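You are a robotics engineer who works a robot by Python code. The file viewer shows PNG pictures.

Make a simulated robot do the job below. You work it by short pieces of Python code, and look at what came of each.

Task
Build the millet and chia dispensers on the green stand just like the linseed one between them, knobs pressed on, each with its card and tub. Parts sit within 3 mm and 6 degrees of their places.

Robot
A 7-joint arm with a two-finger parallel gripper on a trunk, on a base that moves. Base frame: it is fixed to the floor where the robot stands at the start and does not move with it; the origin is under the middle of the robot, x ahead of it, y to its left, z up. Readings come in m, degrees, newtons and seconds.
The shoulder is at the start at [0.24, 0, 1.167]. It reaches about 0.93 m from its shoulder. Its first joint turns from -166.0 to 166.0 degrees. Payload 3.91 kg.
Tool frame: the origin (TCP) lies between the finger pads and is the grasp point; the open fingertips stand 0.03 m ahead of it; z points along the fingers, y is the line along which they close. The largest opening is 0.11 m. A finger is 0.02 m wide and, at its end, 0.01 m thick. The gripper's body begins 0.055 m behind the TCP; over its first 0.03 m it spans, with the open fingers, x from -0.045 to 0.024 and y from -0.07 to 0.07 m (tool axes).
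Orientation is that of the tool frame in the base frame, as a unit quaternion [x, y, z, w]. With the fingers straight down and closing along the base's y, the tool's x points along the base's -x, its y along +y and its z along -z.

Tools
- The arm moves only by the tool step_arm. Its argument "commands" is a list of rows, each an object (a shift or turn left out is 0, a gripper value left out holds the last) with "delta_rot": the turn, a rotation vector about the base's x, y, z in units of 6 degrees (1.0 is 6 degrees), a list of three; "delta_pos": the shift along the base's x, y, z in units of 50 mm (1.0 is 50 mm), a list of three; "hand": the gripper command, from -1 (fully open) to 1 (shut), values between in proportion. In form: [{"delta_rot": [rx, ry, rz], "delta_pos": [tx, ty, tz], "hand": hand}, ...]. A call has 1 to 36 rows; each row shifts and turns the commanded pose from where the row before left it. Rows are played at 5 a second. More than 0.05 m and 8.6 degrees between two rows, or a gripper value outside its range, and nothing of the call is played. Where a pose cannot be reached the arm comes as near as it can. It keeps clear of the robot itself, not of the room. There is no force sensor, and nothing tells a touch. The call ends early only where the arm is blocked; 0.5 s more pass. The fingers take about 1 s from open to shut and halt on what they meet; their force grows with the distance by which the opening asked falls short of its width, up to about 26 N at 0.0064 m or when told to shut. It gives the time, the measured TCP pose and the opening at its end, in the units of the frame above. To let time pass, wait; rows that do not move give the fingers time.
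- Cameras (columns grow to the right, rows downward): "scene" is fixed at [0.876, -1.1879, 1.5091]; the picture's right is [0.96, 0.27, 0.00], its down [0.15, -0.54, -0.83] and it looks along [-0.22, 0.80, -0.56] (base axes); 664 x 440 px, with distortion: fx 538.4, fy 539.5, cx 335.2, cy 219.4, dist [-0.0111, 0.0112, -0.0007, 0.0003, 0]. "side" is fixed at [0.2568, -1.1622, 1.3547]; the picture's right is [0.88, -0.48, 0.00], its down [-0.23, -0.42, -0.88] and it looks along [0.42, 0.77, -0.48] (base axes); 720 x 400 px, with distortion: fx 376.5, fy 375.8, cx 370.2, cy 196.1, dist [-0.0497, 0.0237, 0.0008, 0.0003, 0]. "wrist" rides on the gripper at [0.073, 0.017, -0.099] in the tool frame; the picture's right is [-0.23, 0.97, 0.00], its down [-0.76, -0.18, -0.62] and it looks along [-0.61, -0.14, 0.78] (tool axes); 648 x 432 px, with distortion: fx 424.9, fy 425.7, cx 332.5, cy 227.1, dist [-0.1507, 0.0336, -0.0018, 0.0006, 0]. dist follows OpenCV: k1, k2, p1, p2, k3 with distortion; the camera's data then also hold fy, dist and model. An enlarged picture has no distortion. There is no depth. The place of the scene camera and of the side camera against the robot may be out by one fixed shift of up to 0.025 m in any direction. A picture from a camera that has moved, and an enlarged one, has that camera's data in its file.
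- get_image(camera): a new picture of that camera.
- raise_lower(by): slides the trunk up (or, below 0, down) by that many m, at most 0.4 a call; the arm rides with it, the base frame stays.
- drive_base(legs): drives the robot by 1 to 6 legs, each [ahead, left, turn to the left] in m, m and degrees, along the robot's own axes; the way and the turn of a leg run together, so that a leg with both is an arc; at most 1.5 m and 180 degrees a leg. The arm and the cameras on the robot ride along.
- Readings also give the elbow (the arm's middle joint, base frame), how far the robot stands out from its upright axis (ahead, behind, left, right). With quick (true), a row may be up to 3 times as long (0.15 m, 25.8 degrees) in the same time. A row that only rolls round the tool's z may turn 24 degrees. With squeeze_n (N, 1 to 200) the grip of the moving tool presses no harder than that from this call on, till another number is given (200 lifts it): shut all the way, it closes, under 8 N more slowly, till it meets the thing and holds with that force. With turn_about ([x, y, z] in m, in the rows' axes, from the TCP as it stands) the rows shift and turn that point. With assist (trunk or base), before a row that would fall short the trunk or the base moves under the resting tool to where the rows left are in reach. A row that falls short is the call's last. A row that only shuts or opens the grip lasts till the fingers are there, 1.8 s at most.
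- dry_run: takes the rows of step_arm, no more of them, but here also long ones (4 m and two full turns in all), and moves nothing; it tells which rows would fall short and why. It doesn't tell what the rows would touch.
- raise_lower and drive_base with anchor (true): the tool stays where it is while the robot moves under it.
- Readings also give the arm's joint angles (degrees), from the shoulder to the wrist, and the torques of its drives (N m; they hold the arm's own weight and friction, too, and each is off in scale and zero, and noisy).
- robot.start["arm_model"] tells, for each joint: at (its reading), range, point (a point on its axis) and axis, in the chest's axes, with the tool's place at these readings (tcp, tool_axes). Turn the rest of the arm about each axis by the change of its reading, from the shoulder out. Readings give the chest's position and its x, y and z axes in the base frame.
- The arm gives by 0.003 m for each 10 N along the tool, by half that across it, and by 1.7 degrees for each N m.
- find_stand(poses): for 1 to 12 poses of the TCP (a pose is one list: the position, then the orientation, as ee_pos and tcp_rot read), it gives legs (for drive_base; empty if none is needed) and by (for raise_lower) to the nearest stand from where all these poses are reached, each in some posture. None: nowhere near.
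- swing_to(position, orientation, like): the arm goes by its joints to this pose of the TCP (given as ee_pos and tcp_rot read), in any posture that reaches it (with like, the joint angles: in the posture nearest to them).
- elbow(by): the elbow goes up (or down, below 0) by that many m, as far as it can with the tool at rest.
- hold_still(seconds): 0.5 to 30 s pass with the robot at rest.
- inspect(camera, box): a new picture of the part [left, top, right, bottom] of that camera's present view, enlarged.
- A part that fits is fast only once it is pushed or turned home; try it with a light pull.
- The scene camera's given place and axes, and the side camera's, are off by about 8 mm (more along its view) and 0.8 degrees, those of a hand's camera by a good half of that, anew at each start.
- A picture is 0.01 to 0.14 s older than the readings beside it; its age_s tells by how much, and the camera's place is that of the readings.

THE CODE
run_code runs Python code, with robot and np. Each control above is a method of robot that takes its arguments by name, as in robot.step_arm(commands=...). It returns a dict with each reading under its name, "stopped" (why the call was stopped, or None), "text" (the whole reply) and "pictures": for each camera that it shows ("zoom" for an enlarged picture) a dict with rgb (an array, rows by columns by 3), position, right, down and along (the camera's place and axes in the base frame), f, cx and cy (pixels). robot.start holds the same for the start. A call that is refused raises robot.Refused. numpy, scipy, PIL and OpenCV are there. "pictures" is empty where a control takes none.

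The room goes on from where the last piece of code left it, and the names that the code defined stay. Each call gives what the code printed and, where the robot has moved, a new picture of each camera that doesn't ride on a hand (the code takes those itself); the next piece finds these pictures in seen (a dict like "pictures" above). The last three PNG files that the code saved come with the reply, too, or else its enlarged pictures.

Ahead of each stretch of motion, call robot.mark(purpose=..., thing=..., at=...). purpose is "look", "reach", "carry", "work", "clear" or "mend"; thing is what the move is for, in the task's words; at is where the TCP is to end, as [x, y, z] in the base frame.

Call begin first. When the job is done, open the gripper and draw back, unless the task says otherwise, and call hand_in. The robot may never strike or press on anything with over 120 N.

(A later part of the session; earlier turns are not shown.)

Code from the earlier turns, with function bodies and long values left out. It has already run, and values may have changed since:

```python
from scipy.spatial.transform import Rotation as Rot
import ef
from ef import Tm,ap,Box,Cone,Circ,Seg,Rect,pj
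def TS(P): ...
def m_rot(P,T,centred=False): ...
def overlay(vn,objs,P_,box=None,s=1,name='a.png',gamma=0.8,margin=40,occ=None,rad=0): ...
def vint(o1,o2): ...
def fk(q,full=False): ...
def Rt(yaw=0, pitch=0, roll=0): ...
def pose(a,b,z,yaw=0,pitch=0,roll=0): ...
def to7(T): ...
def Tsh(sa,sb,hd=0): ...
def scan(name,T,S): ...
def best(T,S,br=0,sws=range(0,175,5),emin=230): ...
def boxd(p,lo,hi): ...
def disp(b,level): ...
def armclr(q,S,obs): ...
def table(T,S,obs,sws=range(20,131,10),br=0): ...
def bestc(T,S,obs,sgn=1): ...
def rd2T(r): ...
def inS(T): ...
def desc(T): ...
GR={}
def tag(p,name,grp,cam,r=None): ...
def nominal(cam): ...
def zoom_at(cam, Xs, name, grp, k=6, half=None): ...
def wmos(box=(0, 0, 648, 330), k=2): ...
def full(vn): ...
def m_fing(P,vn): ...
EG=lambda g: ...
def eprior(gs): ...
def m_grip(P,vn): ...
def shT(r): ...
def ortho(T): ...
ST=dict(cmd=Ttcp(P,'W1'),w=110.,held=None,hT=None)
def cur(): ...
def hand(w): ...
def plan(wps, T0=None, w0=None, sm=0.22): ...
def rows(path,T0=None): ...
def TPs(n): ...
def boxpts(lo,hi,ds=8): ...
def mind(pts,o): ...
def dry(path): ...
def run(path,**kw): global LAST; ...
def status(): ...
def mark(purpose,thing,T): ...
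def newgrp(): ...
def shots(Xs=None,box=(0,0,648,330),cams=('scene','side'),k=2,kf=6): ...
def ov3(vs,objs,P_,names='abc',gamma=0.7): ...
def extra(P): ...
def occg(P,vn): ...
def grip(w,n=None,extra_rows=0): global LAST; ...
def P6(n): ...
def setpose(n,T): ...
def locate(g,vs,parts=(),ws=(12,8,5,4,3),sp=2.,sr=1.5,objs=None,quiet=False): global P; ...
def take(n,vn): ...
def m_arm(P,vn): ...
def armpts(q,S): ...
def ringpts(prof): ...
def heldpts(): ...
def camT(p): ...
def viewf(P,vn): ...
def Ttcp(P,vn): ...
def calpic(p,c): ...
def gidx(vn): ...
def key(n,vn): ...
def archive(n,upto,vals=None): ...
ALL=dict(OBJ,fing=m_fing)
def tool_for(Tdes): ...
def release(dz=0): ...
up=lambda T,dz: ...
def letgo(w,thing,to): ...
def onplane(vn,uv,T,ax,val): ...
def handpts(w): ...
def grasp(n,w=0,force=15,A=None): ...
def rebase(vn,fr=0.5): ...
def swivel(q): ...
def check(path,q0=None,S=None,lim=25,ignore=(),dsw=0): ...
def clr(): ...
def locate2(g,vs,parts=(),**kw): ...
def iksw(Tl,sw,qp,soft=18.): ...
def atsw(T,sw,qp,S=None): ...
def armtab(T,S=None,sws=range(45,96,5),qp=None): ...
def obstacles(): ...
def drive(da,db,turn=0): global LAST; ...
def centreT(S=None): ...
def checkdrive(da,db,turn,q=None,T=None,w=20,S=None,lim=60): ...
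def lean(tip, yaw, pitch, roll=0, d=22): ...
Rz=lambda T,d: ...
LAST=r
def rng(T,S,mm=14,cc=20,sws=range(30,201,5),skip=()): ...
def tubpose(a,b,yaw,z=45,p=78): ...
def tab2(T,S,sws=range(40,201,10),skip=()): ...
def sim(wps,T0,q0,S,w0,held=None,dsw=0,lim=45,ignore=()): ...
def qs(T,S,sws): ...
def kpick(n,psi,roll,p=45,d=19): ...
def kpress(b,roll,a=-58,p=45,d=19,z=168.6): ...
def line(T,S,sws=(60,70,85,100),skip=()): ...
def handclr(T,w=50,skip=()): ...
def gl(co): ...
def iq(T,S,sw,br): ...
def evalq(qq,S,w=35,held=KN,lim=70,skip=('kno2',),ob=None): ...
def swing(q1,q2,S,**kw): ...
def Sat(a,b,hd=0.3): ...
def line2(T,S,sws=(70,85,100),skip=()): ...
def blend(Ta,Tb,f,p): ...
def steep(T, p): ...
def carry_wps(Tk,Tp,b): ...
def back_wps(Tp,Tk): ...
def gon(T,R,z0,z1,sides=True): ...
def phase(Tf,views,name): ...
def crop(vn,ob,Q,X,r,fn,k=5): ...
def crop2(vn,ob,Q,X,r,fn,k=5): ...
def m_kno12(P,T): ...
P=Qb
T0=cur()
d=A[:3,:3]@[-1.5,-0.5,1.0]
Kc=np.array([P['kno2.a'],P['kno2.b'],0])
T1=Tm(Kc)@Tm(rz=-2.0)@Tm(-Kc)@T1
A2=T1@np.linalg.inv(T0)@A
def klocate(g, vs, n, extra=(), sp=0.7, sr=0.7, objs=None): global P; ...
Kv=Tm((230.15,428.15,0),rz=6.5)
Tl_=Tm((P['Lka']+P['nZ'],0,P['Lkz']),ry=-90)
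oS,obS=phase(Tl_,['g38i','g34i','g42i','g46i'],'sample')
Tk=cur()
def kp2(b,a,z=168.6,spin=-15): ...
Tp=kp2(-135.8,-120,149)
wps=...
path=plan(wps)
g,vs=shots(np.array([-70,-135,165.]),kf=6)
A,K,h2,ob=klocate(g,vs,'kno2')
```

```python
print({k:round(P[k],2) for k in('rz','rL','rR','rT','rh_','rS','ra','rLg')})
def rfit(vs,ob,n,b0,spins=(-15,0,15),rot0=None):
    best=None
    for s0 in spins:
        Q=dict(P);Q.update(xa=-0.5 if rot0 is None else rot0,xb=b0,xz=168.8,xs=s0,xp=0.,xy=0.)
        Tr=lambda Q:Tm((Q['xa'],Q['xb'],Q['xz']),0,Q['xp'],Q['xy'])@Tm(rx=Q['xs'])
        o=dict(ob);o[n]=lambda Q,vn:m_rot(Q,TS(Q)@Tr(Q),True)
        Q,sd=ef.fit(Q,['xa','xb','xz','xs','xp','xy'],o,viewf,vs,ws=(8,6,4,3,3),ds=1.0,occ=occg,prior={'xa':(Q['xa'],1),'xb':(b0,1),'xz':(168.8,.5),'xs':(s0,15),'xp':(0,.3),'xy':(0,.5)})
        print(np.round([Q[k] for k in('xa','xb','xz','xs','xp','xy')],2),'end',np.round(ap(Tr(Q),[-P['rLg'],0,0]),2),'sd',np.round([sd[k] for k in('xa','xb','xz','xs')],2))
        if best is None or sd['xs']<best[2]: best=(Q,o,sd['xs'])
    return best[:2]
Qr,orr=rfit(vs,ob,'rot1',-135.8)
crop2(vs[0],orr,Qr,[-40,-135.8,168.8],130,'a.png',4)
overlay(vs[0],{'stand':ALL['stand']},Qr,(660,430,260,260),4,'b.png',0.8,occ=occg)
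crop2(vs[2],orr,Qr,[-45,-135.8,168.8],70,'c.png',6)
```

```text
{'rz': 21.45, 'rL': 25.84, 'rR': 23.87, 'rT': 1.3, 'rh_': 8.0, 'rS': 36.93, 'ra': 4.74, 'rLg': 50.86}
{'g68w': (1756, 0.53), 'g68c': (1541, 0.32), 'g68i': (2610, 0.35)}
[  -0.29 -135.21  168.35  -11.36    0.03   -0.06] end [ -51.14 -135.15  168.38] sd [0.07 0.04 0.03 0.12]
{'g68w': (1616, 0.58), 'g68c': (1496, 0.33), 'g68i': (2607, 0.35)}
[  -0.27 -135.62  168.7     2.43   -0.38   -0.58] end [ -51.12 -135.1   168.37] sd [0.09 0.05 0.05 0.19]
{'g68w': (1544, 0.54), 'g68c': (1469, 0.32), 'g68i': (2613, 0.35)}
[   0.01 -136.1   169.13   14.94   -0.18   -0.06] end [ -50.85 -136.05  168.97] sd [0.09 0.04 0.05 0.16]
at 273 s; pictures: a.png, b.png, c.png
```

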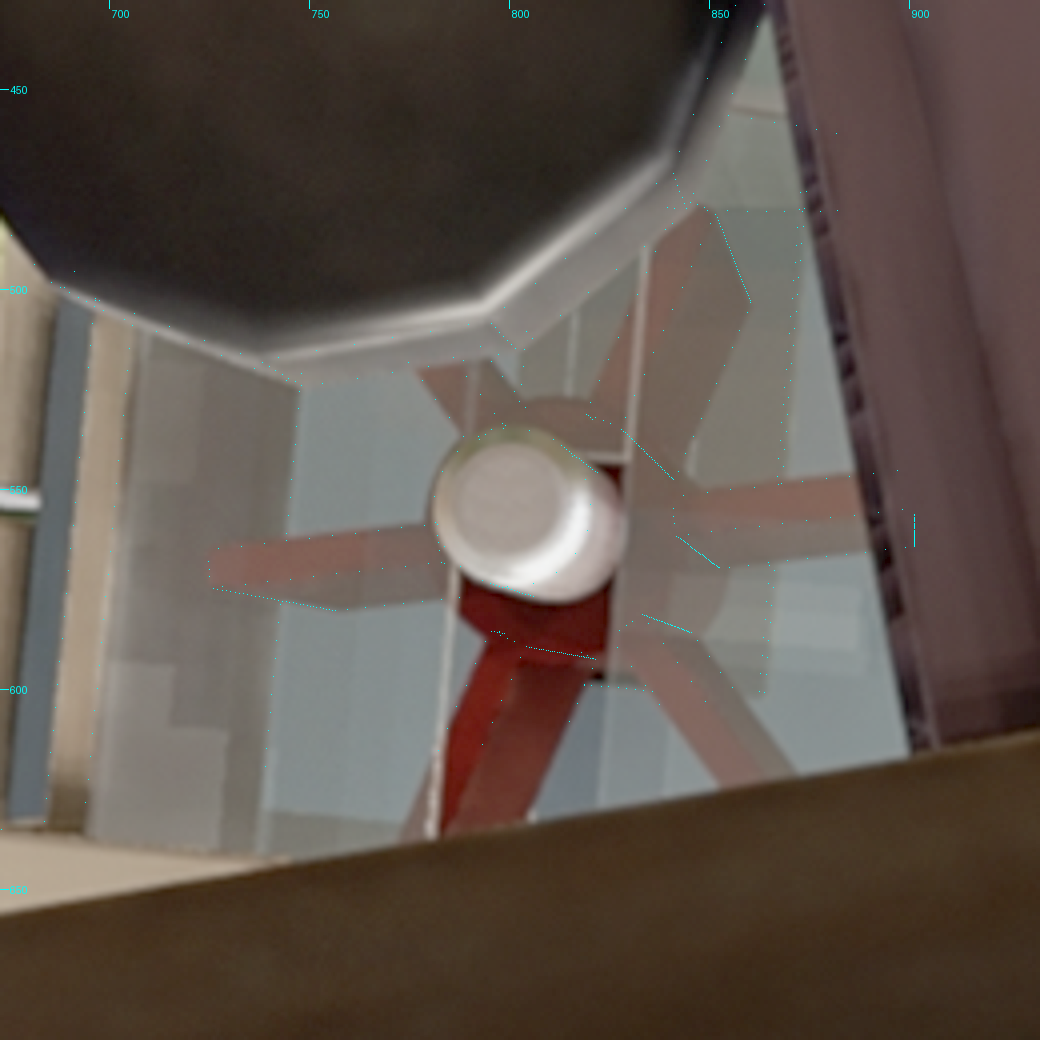

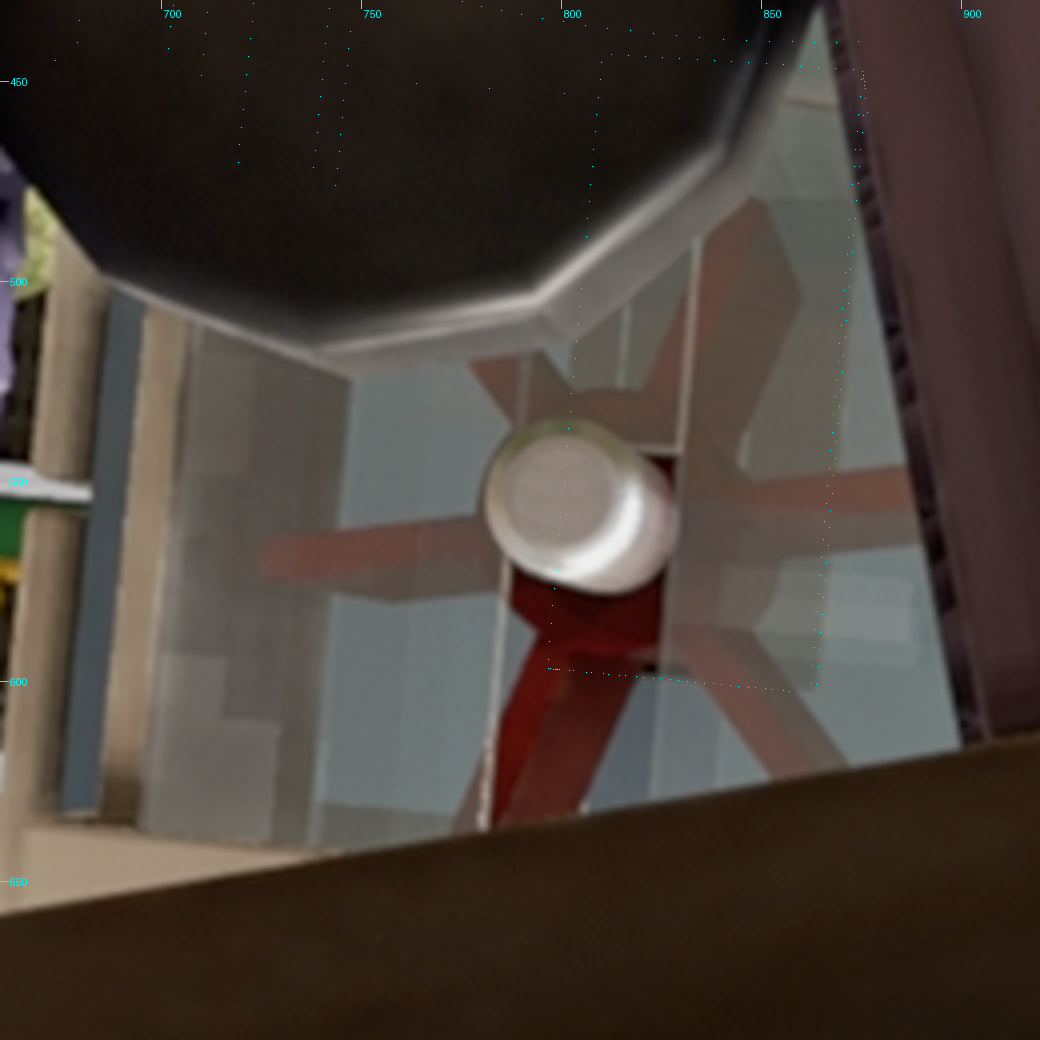

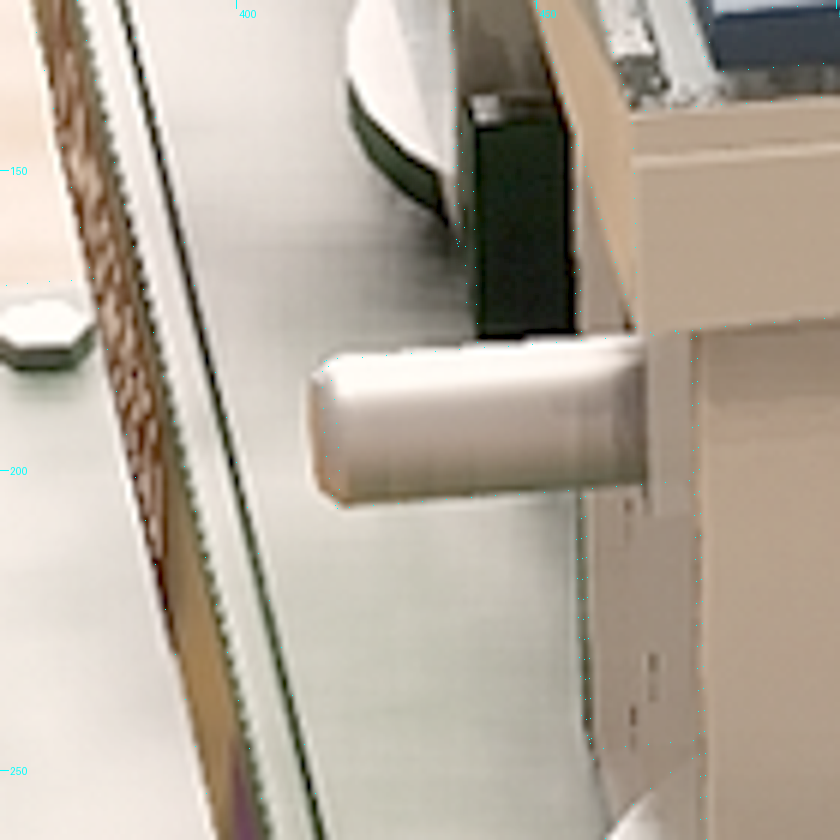

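```python
setpose('rot1',Tm((-0.29,-135.2,168.37),rx=-11.4)@Tm((0,0,-P['rz'])))
g2=newgrp();zoom_at('scene',np.array([30,0,168.]),g2+'c',g2,6)
Qs=dict(P);im=[]
for s0,fn in((0,'a.png'),(30,'b.png')):
    o={'r':lambda Q,vn:m_rot(Q,TS(Q)@Tm((0,0,169),rx=s0),True)}
    v=viewf(Qs,g2+'c');u=ef.pj(v,np.array([ap(TS(Qs),[26,0,169])]))[0]
    overlay(g2+'c',o,Qs,(int(u[0]-55),int(u[1]-75),110,150),6,fn,0.6)
v=viewf(Qs,vs[0]);u=ef.pj(v,np.array([ap(TS(Qs),[-26,0,160])]))[0];print(u)
o={'r':lambda Q,vn:m_rot(Q,TS(Q)@Tm((0,0,169),rx=0),True)}
overlay(vs[0],o,Qs,(1130,400,330,200),4,'c.png',0.6)
```

```text
[1365.409  572.824]
at 273 s; pictures: a.png, b.png, c.png
```

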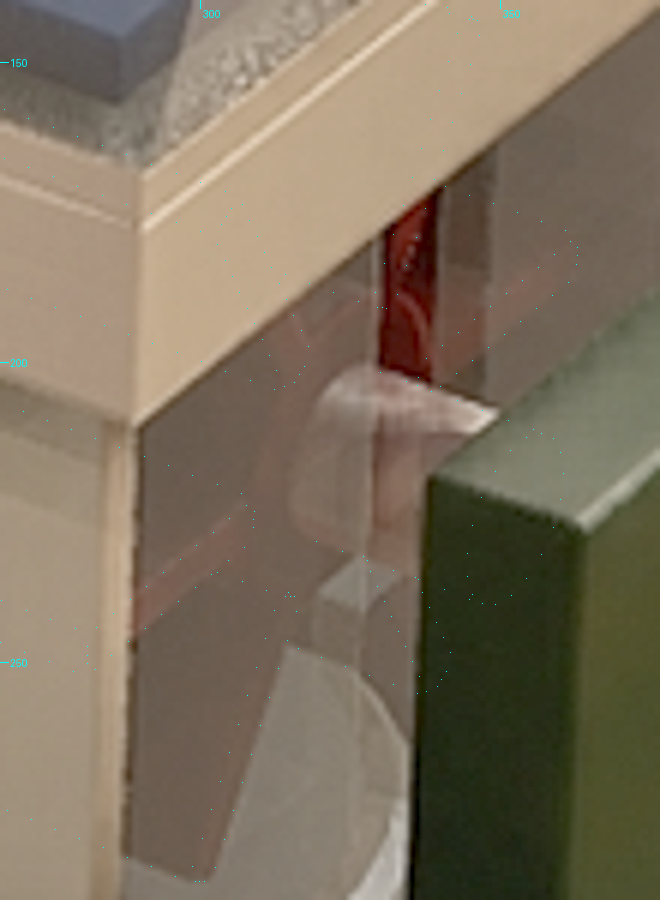

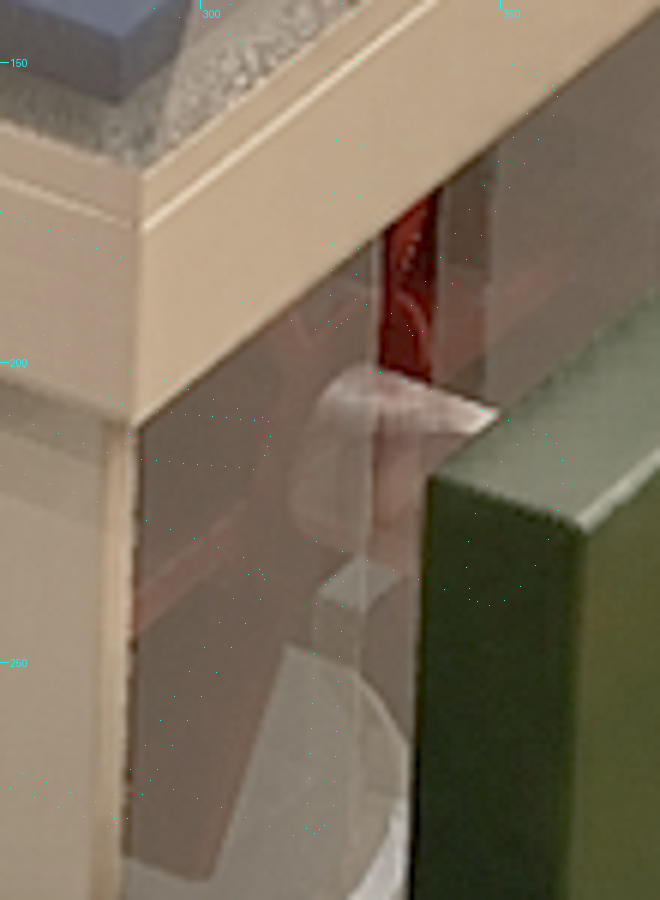

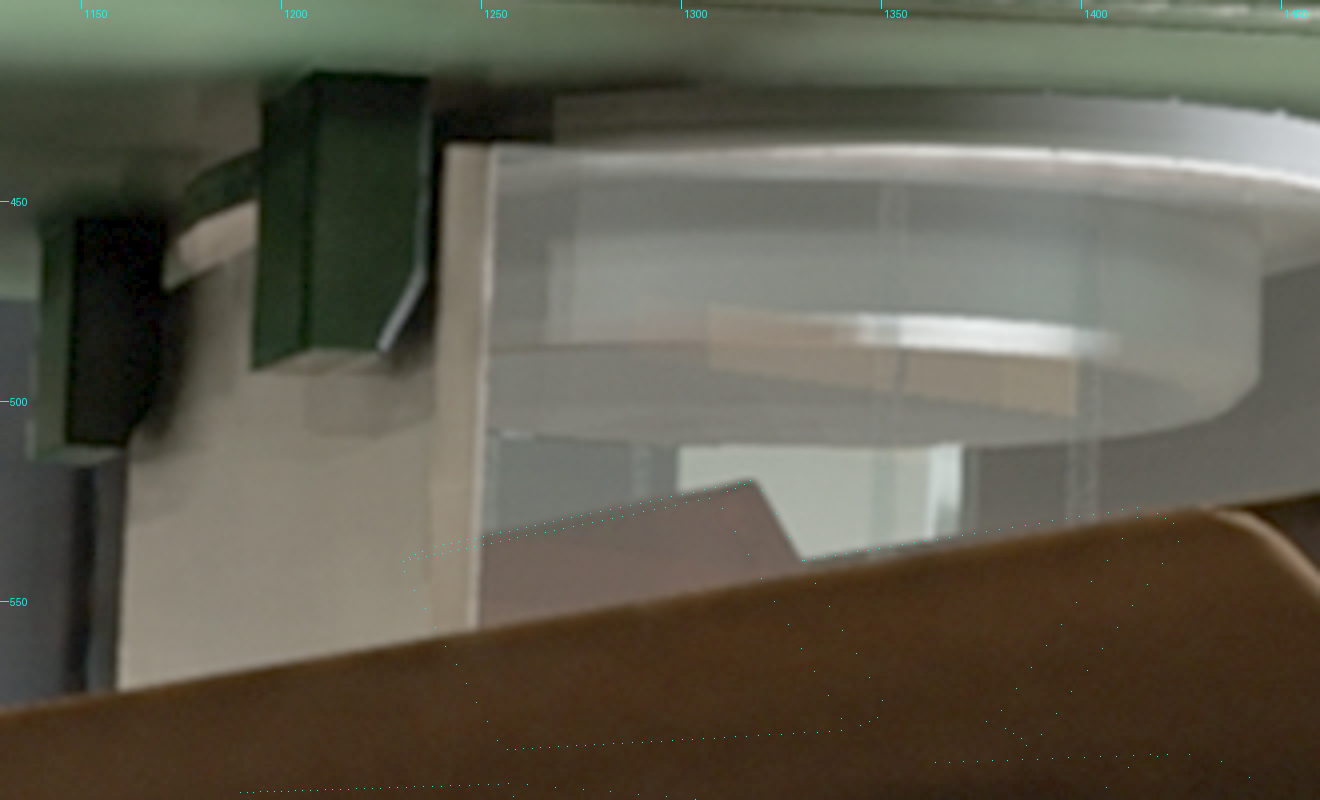

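```python
def kalign(K,pos,spin):
    B=Tm(pos,rx=spin)@Tm(ry=-90);c=[B@Tm(rz=30*i) for i in range(12)]
    return min(c,key=lambda T:Rot.from_matrix(T[:3,:3]@K[:3,:3].T).magnitude())
def mixT(Ta,Tb,f): return blend(Ta,Tb,f,(1-f)*Ta[:3,3]+f*Tb[:3,3])
ST['hT']=mixT(ST['hT'],h2,0.6)
Kd=kalign(K,(-54.8,-135.15,168.4),-11.4);Tt=tool_for(Kd);print(desc(Tt))
Tc=Tm((-0.2,0.5,-0.6))@Tt
path=plan([(Tm((-10,0,-1))@Tc,60),(Tc,15)])
check(path,lim=20);assert dry(path)
run(path);clr()
g,vs=shots(np.array([-55,-135,168.]),kf=6)
A,K,h2,ob=klocate(g,vs,'kno2',extra=['rot1.a'])
ov3(vs[:1],ob,P);crop2(vs[1],ob,P,[-45,-135,168],140,'b.png',3);crop2(vs[2],ob,P,[-50,-135,168],110,'c.png',4)
```

```text
pos [ -90.35 -129.32  179.63] yaw 25.60 pitch 38.56 rollx -36.99
rows 12 | near: held-rot1 5@11, fing-rot1 15@11 | q_end [ 25. 101. 115.  86. 132.  68.  40.] sw 64..64 end 64 margins [133.  23.  31.  60.  32.  38. 123.] 
dry: every row is in reach
t 276.1 read pos [ -90.29 -129.84  180.36] yaw 25.45 pitch 38.74 rollx -36.71 | read-cmd [ 0.3 -1.   1.3] rot [ 0.27 -0.06  0.02] | w 34.2 | q [24.4, 100.4, 114.1, 85.6, 132.4, 68.6, 40.6] elbow [-183.  270.  444.] trunk [-0.685, -0.003]
sw 65.1 arm clearance 81 (hop1)
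{'g70w': (1210, 0.62), 'g70c': (1530, 0.34), 'g70i': (2460, 0.4)}
tool pos [ -90.02 -130.05  181.2 ] yaw 25.40 pitch 38.60 rollx -36.76 | minus cmd [ 0.54 -1.23  2.17] [ 0.17  0.04 -0.06] sd [0.05 0.06 0.05 0.03 0.03 0.03]
slip [ 0.28 -0.11 -0.47  0.35 -0.39  0.69] sd [0.04 0.03 0.08 0.25 0.23 0.26] cap centre in tool [-0.72 -0.07 19.07] axis in tool [ 0.705  0.016 -0.709]
knob hub end [ -54.01 -136.3   169.81] cap front [ -81.5  -136.04  169.73] axis [-1.     0.009 -0.003] x [-0.008 -0.951 -0.31 ] {'rot1.a': np.float64(-0.29)}
at 276 s; pictures: scene, side, a.png, b.png, c.png
```

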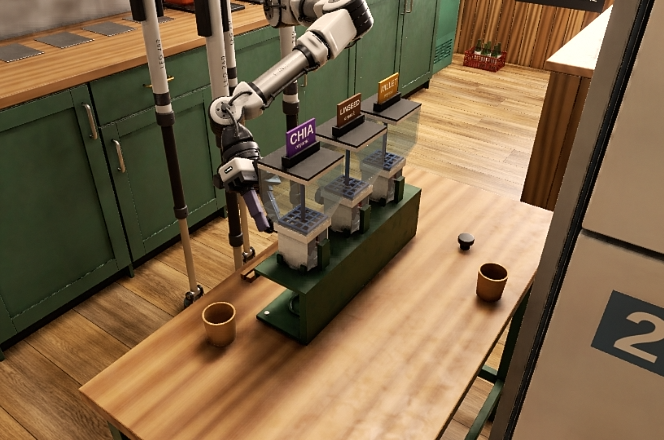

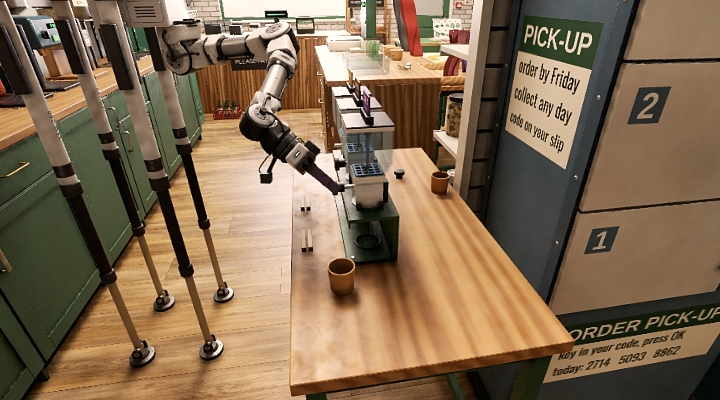

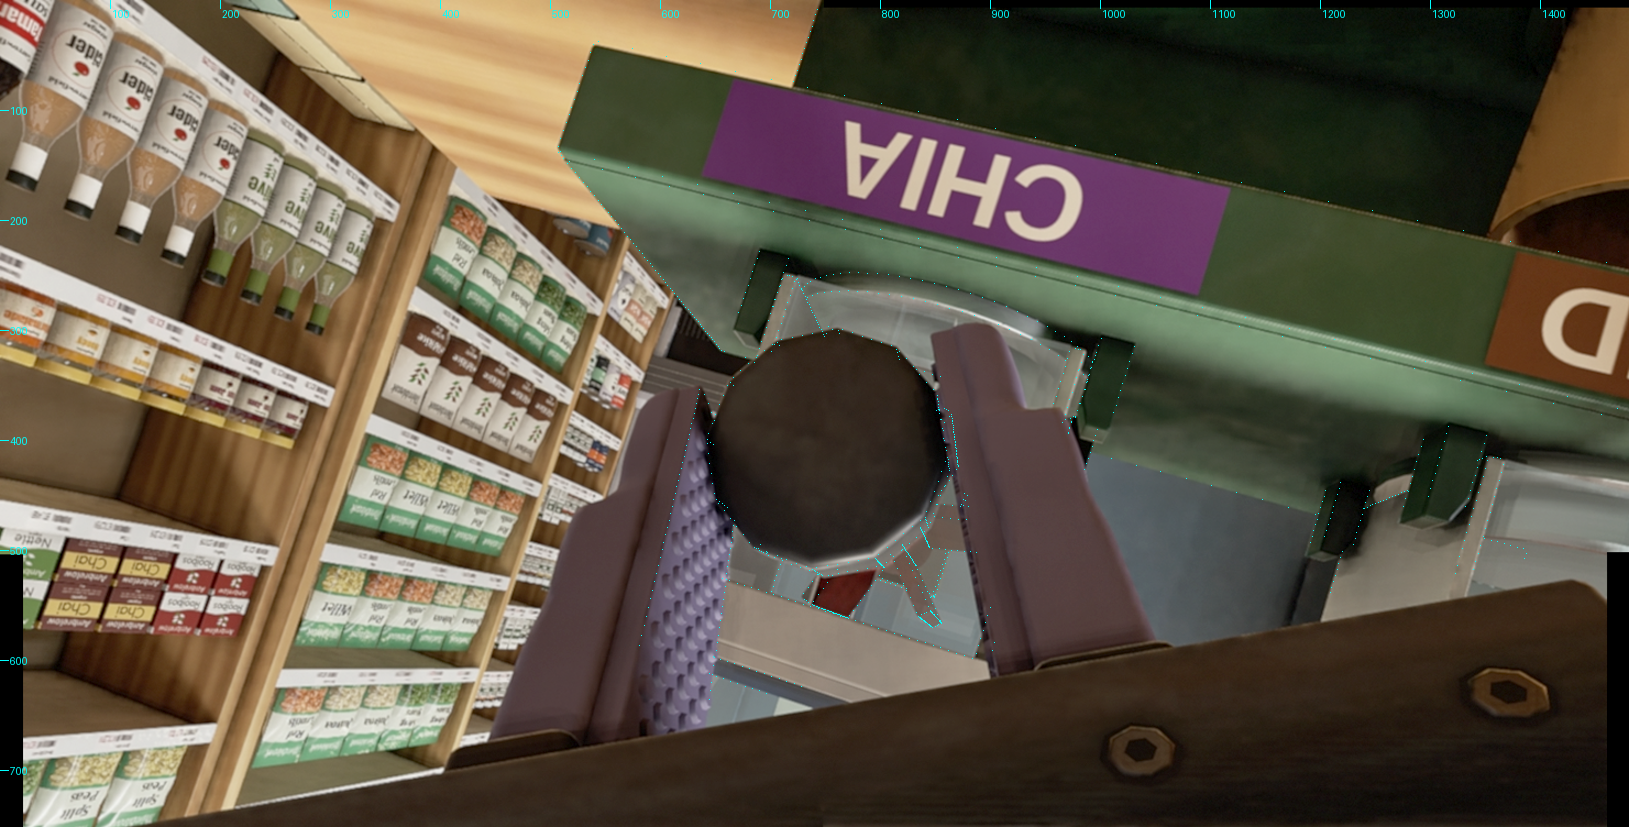

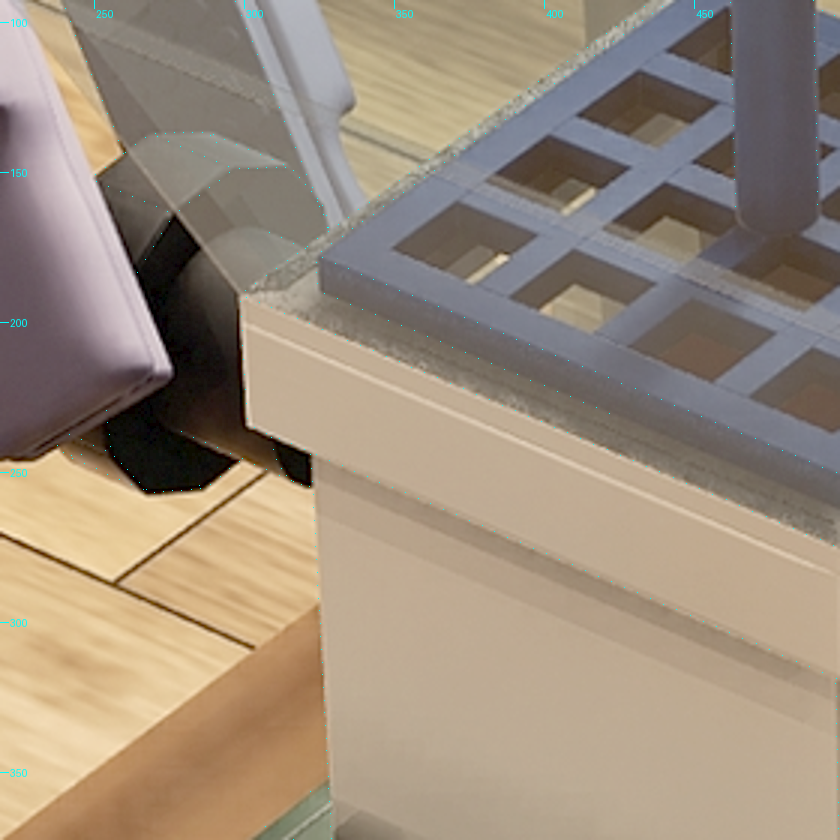

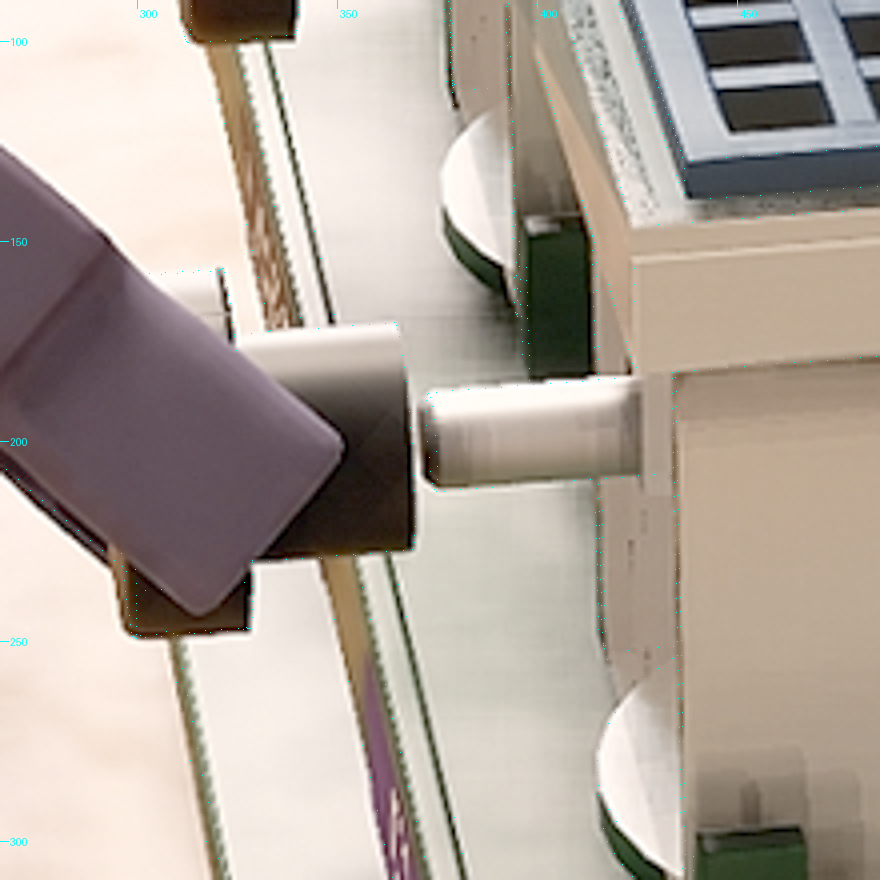

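```python
ST['hT']=mixT(ST['hT'],h2,0.5)
T0=cur();T1=Tm((11,0.9,-1.1))@T0
mark('work','chia knob',Tm((19,0.9,-1.1))@T0)
run(plan([(Tm((1.2,0.9,-1.1))@T0,6),(T1,12)]))
g,vs=shots(np.array([-40,-135,168.]),kf=6)
A,K,h2,ob=klocate(g,vs,'kno2',extra=['rot1.a','hou1.a','hou1.b','hop1.a','hop1.b'])
crop2(vs[1],ob,P,[10,-135,168],150,'b.png',3);crop2(vs[2],ob,P,[-45,-135,168],110,'c.png',4)
```

```text
t 278.3 read pos [ -78.12 -129.56  179.86] yaw 25.41 pitch 38.75 rollx -36.58 | read-cmd [ 1.4 -1.6  1.9] rot [ 0.37 -0.04  0.06] | w 34.2 | q [24.0, 100.1, 114.3, 84.3, 132.4, 67.4, 41.7] elbow [-179.  269.  440.] trunk [-0.685, -0.003]
{'g71w': (1301, 0.55), 'g71c': (1522, 0.33), 'g71i': (2511, 0.39)}
tool pos [ -78.99 -129.62  179.7 ] yaw 25.35 pitch 38.63 rollx -36.76 | minus cmd [ 0.57 -1.7   1.76] [ 0.19  0.01 -0.11] sd [0.04 0.06 0.04 0.03 0.03 0.03]
slip [ 0.14 -0.07 -0.36 -0.15  0.05  0.29] sd [0.04 0.03 0.08 0.27 0.28 0.26] cap centre in tool [-0.8  -0.06 19.16] axis in tool [ 0.704  0.009 -0.71 ]
knob hub end [ -42.85 -135.76  168.22] cap front [ -70.35 -135.64  168.24] axis [-1.     0.004  0.001] x [-0.004 -0.95  -0.312] {'rot1.a': np.float64(-0.23), 'hou1.a': np.float64(-0.32), 'hou1.b': np.float64(-136.07), 'hop1.a': np.float64(-0.84), 'hop1.b': np.float64(-135.66)}
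at 278 s; pictures: scene, side, b.png, c.png
```

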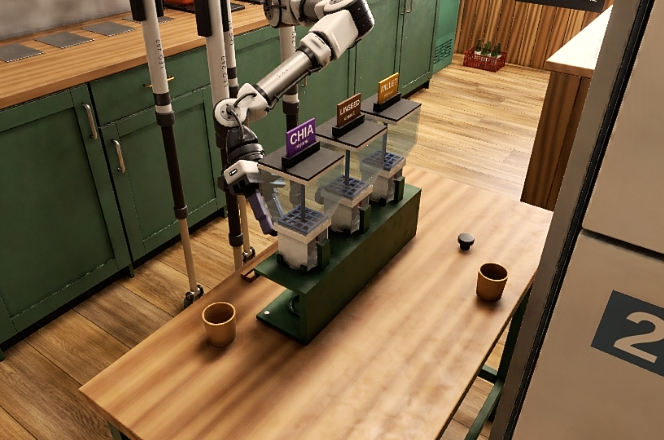

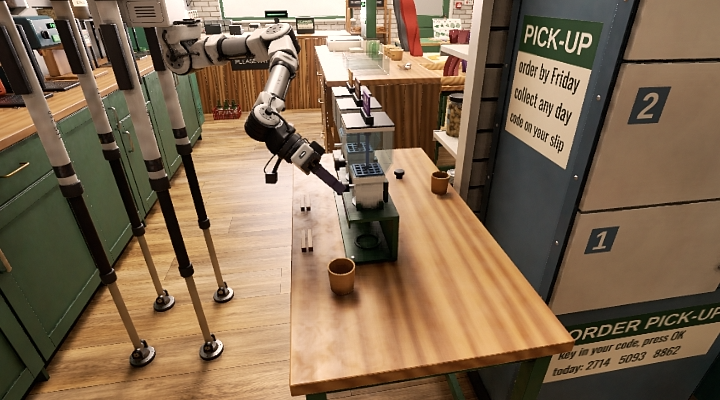

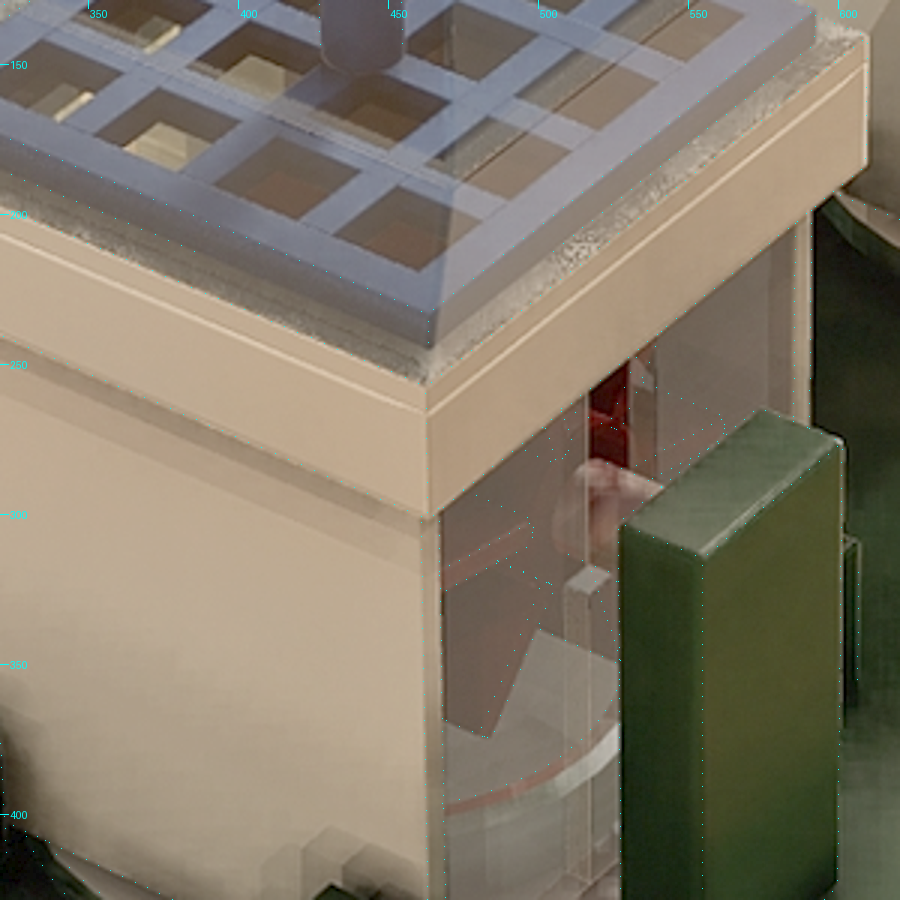

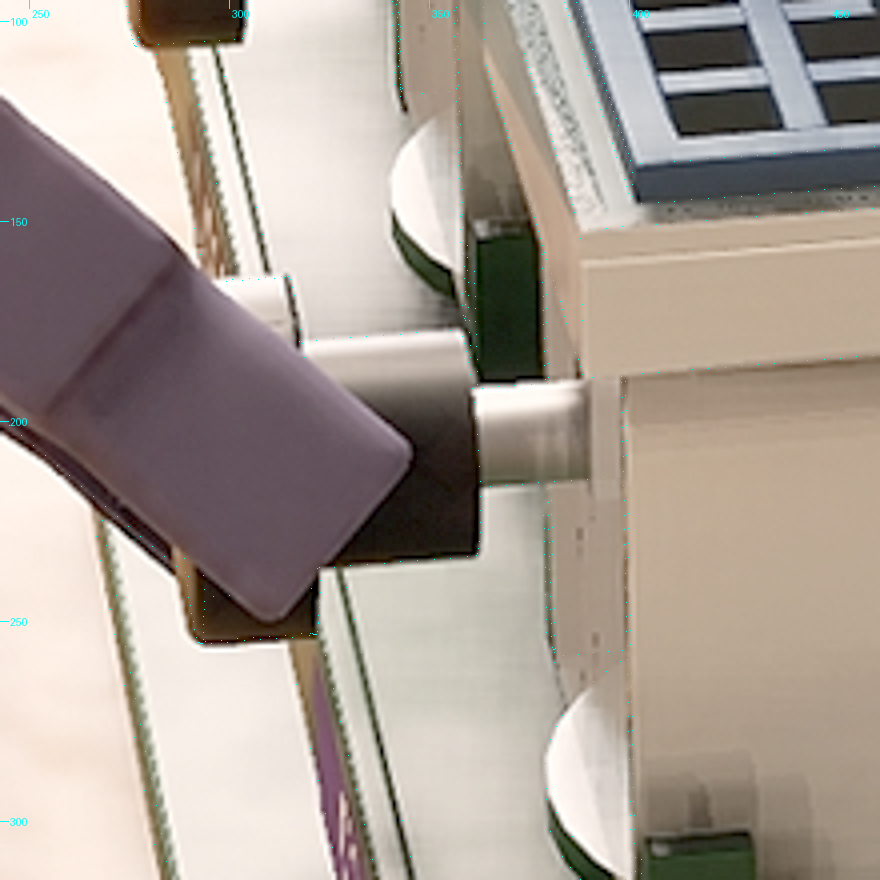

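```python
import inspect as _ins
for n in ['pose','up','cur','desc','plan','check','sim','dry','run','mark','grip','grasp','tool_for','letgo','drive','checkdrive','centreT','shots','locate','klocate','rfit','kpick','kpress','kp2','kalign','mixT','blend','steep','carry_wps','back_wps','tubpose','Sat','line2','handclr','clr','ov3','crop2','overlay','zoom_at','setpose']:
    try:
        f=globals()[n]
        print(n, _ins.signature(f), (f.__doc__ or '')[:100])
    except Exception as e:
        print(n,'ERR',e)
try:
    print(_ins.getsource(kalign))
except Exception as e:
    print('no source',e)
print(desc(cur()))
```

```text
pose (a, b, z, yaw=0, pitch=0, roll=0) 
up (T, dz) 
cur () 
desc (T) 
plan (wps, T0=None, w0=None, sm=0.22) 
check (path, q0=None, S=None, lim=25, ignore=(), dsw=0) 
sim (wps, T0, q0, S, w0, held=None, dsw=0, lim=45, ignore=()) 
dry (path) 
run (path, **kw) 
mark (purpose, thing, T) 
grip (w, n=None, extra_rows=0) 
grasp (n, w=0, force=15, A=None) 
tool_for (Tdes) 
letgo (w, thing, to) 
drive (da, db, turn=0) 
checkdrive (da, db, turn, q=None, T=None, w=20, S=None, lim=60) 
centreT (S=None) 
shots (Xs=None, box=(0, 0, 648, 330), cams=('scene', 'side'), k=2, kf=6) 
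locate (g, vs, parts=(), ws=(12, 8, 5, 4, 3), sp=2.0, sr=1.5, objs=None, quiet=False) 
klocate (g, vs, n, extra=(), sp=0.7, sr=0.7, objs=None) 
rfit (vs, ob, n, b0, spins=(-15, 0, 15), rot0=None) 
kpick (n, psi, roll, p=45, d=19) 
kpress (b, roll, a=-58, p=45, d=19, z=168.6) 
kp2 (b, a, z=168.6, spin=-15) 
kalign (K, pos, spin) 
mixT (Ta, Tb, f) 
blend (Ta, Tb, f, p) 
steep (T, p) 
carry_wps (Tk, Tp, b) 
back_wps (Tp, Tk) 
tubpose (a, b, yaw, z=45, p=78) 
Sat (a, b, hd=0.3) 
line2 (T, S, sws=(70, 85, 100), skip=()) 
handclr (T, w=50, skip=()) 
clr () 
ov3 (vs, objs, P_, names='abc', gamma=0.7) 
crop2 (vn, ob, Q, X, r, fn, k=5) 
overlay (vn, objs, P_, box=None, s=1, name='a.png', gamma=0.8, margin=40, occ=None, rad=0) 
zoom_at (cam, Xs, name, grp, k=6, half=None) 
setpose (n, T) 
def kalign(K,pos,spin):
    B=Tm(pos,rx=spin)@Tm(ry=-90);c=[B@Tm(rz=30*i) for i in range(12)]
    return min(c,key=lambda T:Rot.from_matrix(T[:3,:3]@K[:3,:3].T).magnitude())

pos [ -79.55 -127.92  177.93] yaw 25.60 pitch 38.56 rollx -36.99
at 278 s; pictures: none, as the robot has not moved
```

```python
Tpre=cur().copy()
dperp=np.array([0,-0.463,-0.886])
T1=Tm(np.array([10.5,0,0])+0.8*dperp)@Tpre
p=plan([(T1,8)]);check(p,lim=8)
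mark('work','chia knob',T1)
run(p)
g,vs=shots(np.array([-45,-135.5,169.]),6) if False else shots(ap(cur(),[0,0,25]))
A,K,h2,ob=klocate(g,vs,'kno2')
Q,o=rfit(vs,ob,'rot2' if abs(P['rot2.b']+135)<20 else 'rot1',-135.7,spins=(-11.4,),rot0=0.5)
print(LAST['text'][-900:])
print({k:round(P[k],1) for k in P if k.startswith('rot')})
```

```text
rows 11 | near: held-rot1 2@10, held-hou1 2@10 | q_end [ 24. 100. 114.  83. 133.  66.  42.] sw 65..65 end 65 margins [140.  24.  33.  62.  31.  48. 130.] 
t 280.8 read pos [ -70.91 -129.3   179.26] yaw 25.41 pitch 38.63 rollx -36.69 | read-cmd [-1.9 -1.   2. ] rot [ 0.24  0.03 -0.01] | w 34.2 | q [23.7, 100.0, 114.3, 83.3, 132.3, 66.4, 42.5] elbow [-179.  273.  437.] trunk [-0.685, -0.003]
{'g72w': (1297, 0.6), 'g72c': (1462, 0.34), 'g72i': (2385, 0.38)}
tool pos [ -71.05 -129.53  180.02] yaw 25.33 pitch 38.59 rollx -36.75 | minus cmd [-2.   -1.23  2.79] [ 0.18  0.05 -0.12] sd [0.04 0.05 0.04 0.03 0.03 0.03]
slip [ 0.13 -0.08 -0.31 -0.36  0.2   0.18] sd [0.04 0.03 0.08 0.29 0.29 0.26] cap centre in tool [-0.76 -0.05 19.13] axis in tool [ 0.704  0.005 -0.711]
knob hub end [ -34.98 -135.59  168.45] cap front [ -62.48 -135.56  168.56] axis [-1.     0.001  0.004] x [-0.002 -0.95  -0.313] {}
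{'g72w': (1470, 0.54), 'g72c': (1643, 0.34), 'g72i': (2633, 0.39)}
[   0.8  -135.46  168.38  -11.37    0.      0.47] end [ -50.06 -135.88  168.38] sd [0.08 0.05 0.03 0.1 ]
t: 280.8
ee_pos: [0.5677, -0.4402, 0.9594]
tcp_rot: [0.054, 0.9, -0.279, 0.33]
grip_width: 0.0342
joint angles: [23.7, 100.0, 114.3, 83.3, 132.3, 66.4, 42.5]
joint torques: [-2.12, 20.83, -6.43, -4.63, 1.28, 0.46, 0.13]
elbow: [0.5963, -0.0242, 1.2176]
joints allow a turn about the tool's z of: [140.0, -240.0]
trunk travel left (down, up): [-0.685, -0.003]
robot x, y, heading: [0.1248, 0.318, -18.4]
stands out: [0.69, 0.34, 0.34, 0.615]
chest position: [0.2584, 0.2731, 1.1702]
chest axes: [[0.9471, -0.321, 0.0003], [0.321, 0.9471, -0.0001], [-0.0003, 0.0002, 1.0]]
{'rot1.a': np.float64(-0.2), 'rot1.b': -139.4, 'rot1.t': 0.0, 'rot1.z': 147.3, 'rot1.rx': -11.4, 'rot1.ry': 0.0, 'rot2.a': np.float64(-0.2), 'rot2.b': np.float64(139.1), 'rot2.t': np.float64(-0.0), 'rot2.z': np.float64(147.5), 'rot2.rx': np.float64(11.5), 'rot2.ry': np.float64(-0.2), 'rot1@9.a': np.float64(-45.7), 'rot1@9.b': np.float64(389.0), 'rot1@9.z': np.float64(-0.1), 'rot1@9.rx': np.float64(-0.0), 'rot1@9.ry': np.float64(0.1), 'rot1@9.t': np.float64(6.2), 'rot1@10.a': np.float64(-1.6), 'rot1@10.b': np.float64(-136.1), 'rot1@10.z': np.float64(207.8), 'rot1@10.rx': np.float64(-0.2), 'rot1@10.ry': np.float64(-0.1), 'rot1@10.t': np.float64(-0.1), 'rot2@36.a': np.float64(253.8), 'rot2@36.b': np.float64(311.0), 'rot2@36.z': np.float64(-0.1), 'rot2@36.rx': np.float64(-0.0), 'rot2@36.ry': np.float64(-0.2), 'rot2@36.t': np.float64(-86.9), 'rot2@40.a': np.float64(-0.4), 'rot2@40.b': np.float64(135.0), 'rot2@40.z': np.float64(147.0), 'rot2@40.rx': np.float64(-2.6), 'rot2@40.ry': np.float64(-0.0), 'rot2@40.t': np.float64(-0.1), 'rot2@44.a': np.float64(-0.2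), 'rot2@44.b': np.float64(146.1), 'rot2@44.z': np.float64(159.4), 'rot2@44.rx': np.float64(9.9), 'rot2@44.ry': np.float64(0.0), 'rot2@44.t': np.float64(1.0)}
at 281 s; pictures: scene, side, 936_zoom.png, 937_zoom.png, 938_zoom.png
```

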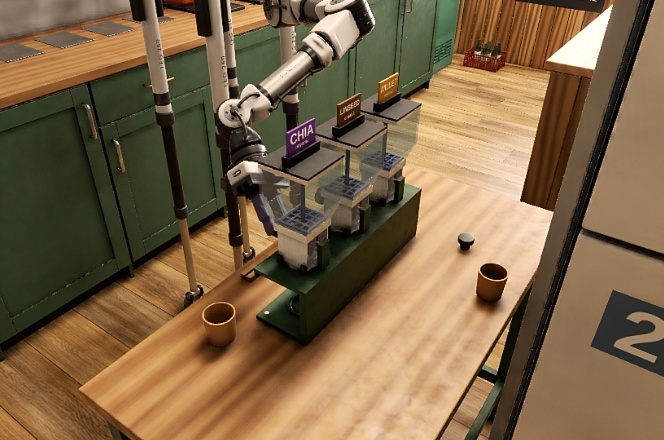

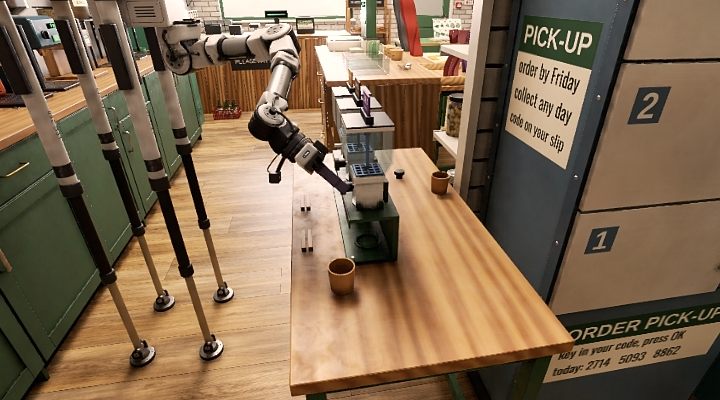

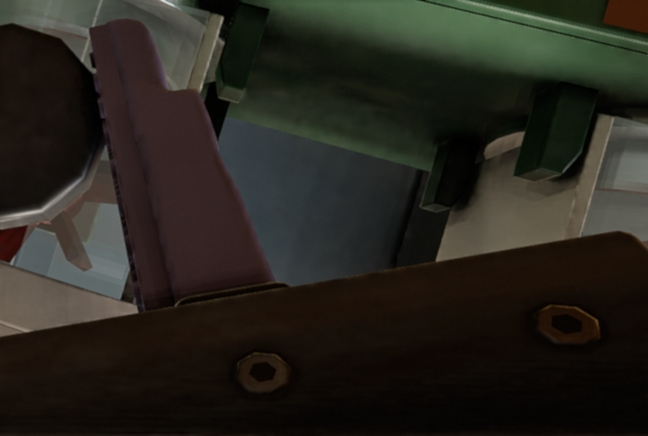

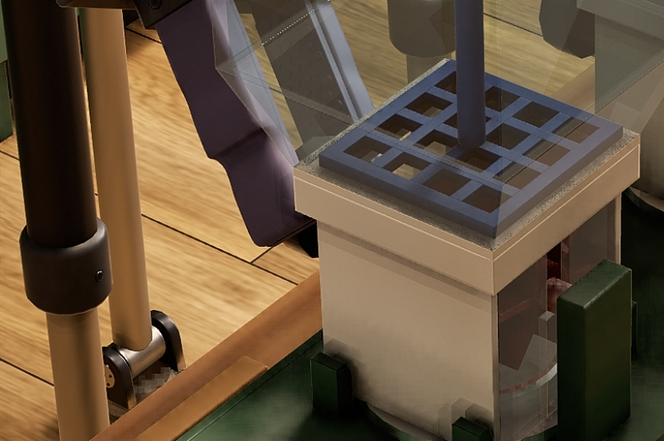

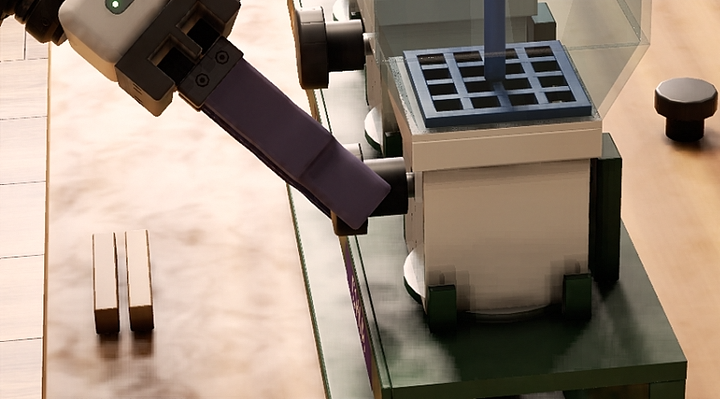

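```python
T2=Tm(np.array([2.0,0,0])+0.65*dperp)@cur()
p=plan([(T2,6)],sm=0.1)
run(p)
g,vs=shots(ap(cur(),[0,0,25]))
A,K,h2,ob=klocate(g,vs,'kno2')
Q,o=rfit(vs,ob,'rot1',-135.7,spins=(-11.4,),rot0=0.8)
```

```text
t 281.8 read pos [ -70.88 -129.71  179.16] yaw 25.45 pitch 38.74 rollx -36.71 | read-cmd [-3.8 -1.1  2.5] rot [ 0.27 -0.06  0.02] | w 34.2 | q [23.8, 99.9, 114.3, 83.1, 132.2, 66.4, 42.5] elbow [-178.  275.  435.] trunk [-0.685, -0.003]
{'g73w': (1212, 0.71), 'g73c': (1477, 0.29), 'g73i': (2378, 0.42)}
tool pos [ -70.9  -130.    180.01] yaw 25.38 pitch 38.45 rollx -36.71 | minus cmd [-3.85 -1.41  3.36] [ 0.15  0.2  -0.05] sd [0.04 0.06 0.04 0.03 0.03 0.03]
slip [ 0.1  -0.07 -0.15  0.    0.26  0.38] sd [0.04 0.03 0.08 0.29 0.29 0.26] cap centre in tool [-0.67 -0.04 18.99] axis in tool [ 0.707  0.008 -0.707]
knob hub end [ -35.01 -136.02  168.52] cap front [ -62.51 -136.    168.52] axis [-1.     0.001  0.   ] x [-0.001 -0.951 -0.309] {}
{'g73w': (1379, 0.63), 'g73c': (1656, 0.28), 'g73i': (2639, 0.43)}
[   1.01 -135.68  168.34  -11.45    0.03    0.61] end [ -49.85 -136.22  168.36] sd [0.08 0.05 0.03 0.1 ]
at 282 s; pictures: scene, side, 946_zoom.png, 947_zoom.png, 948_zoom.png
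```

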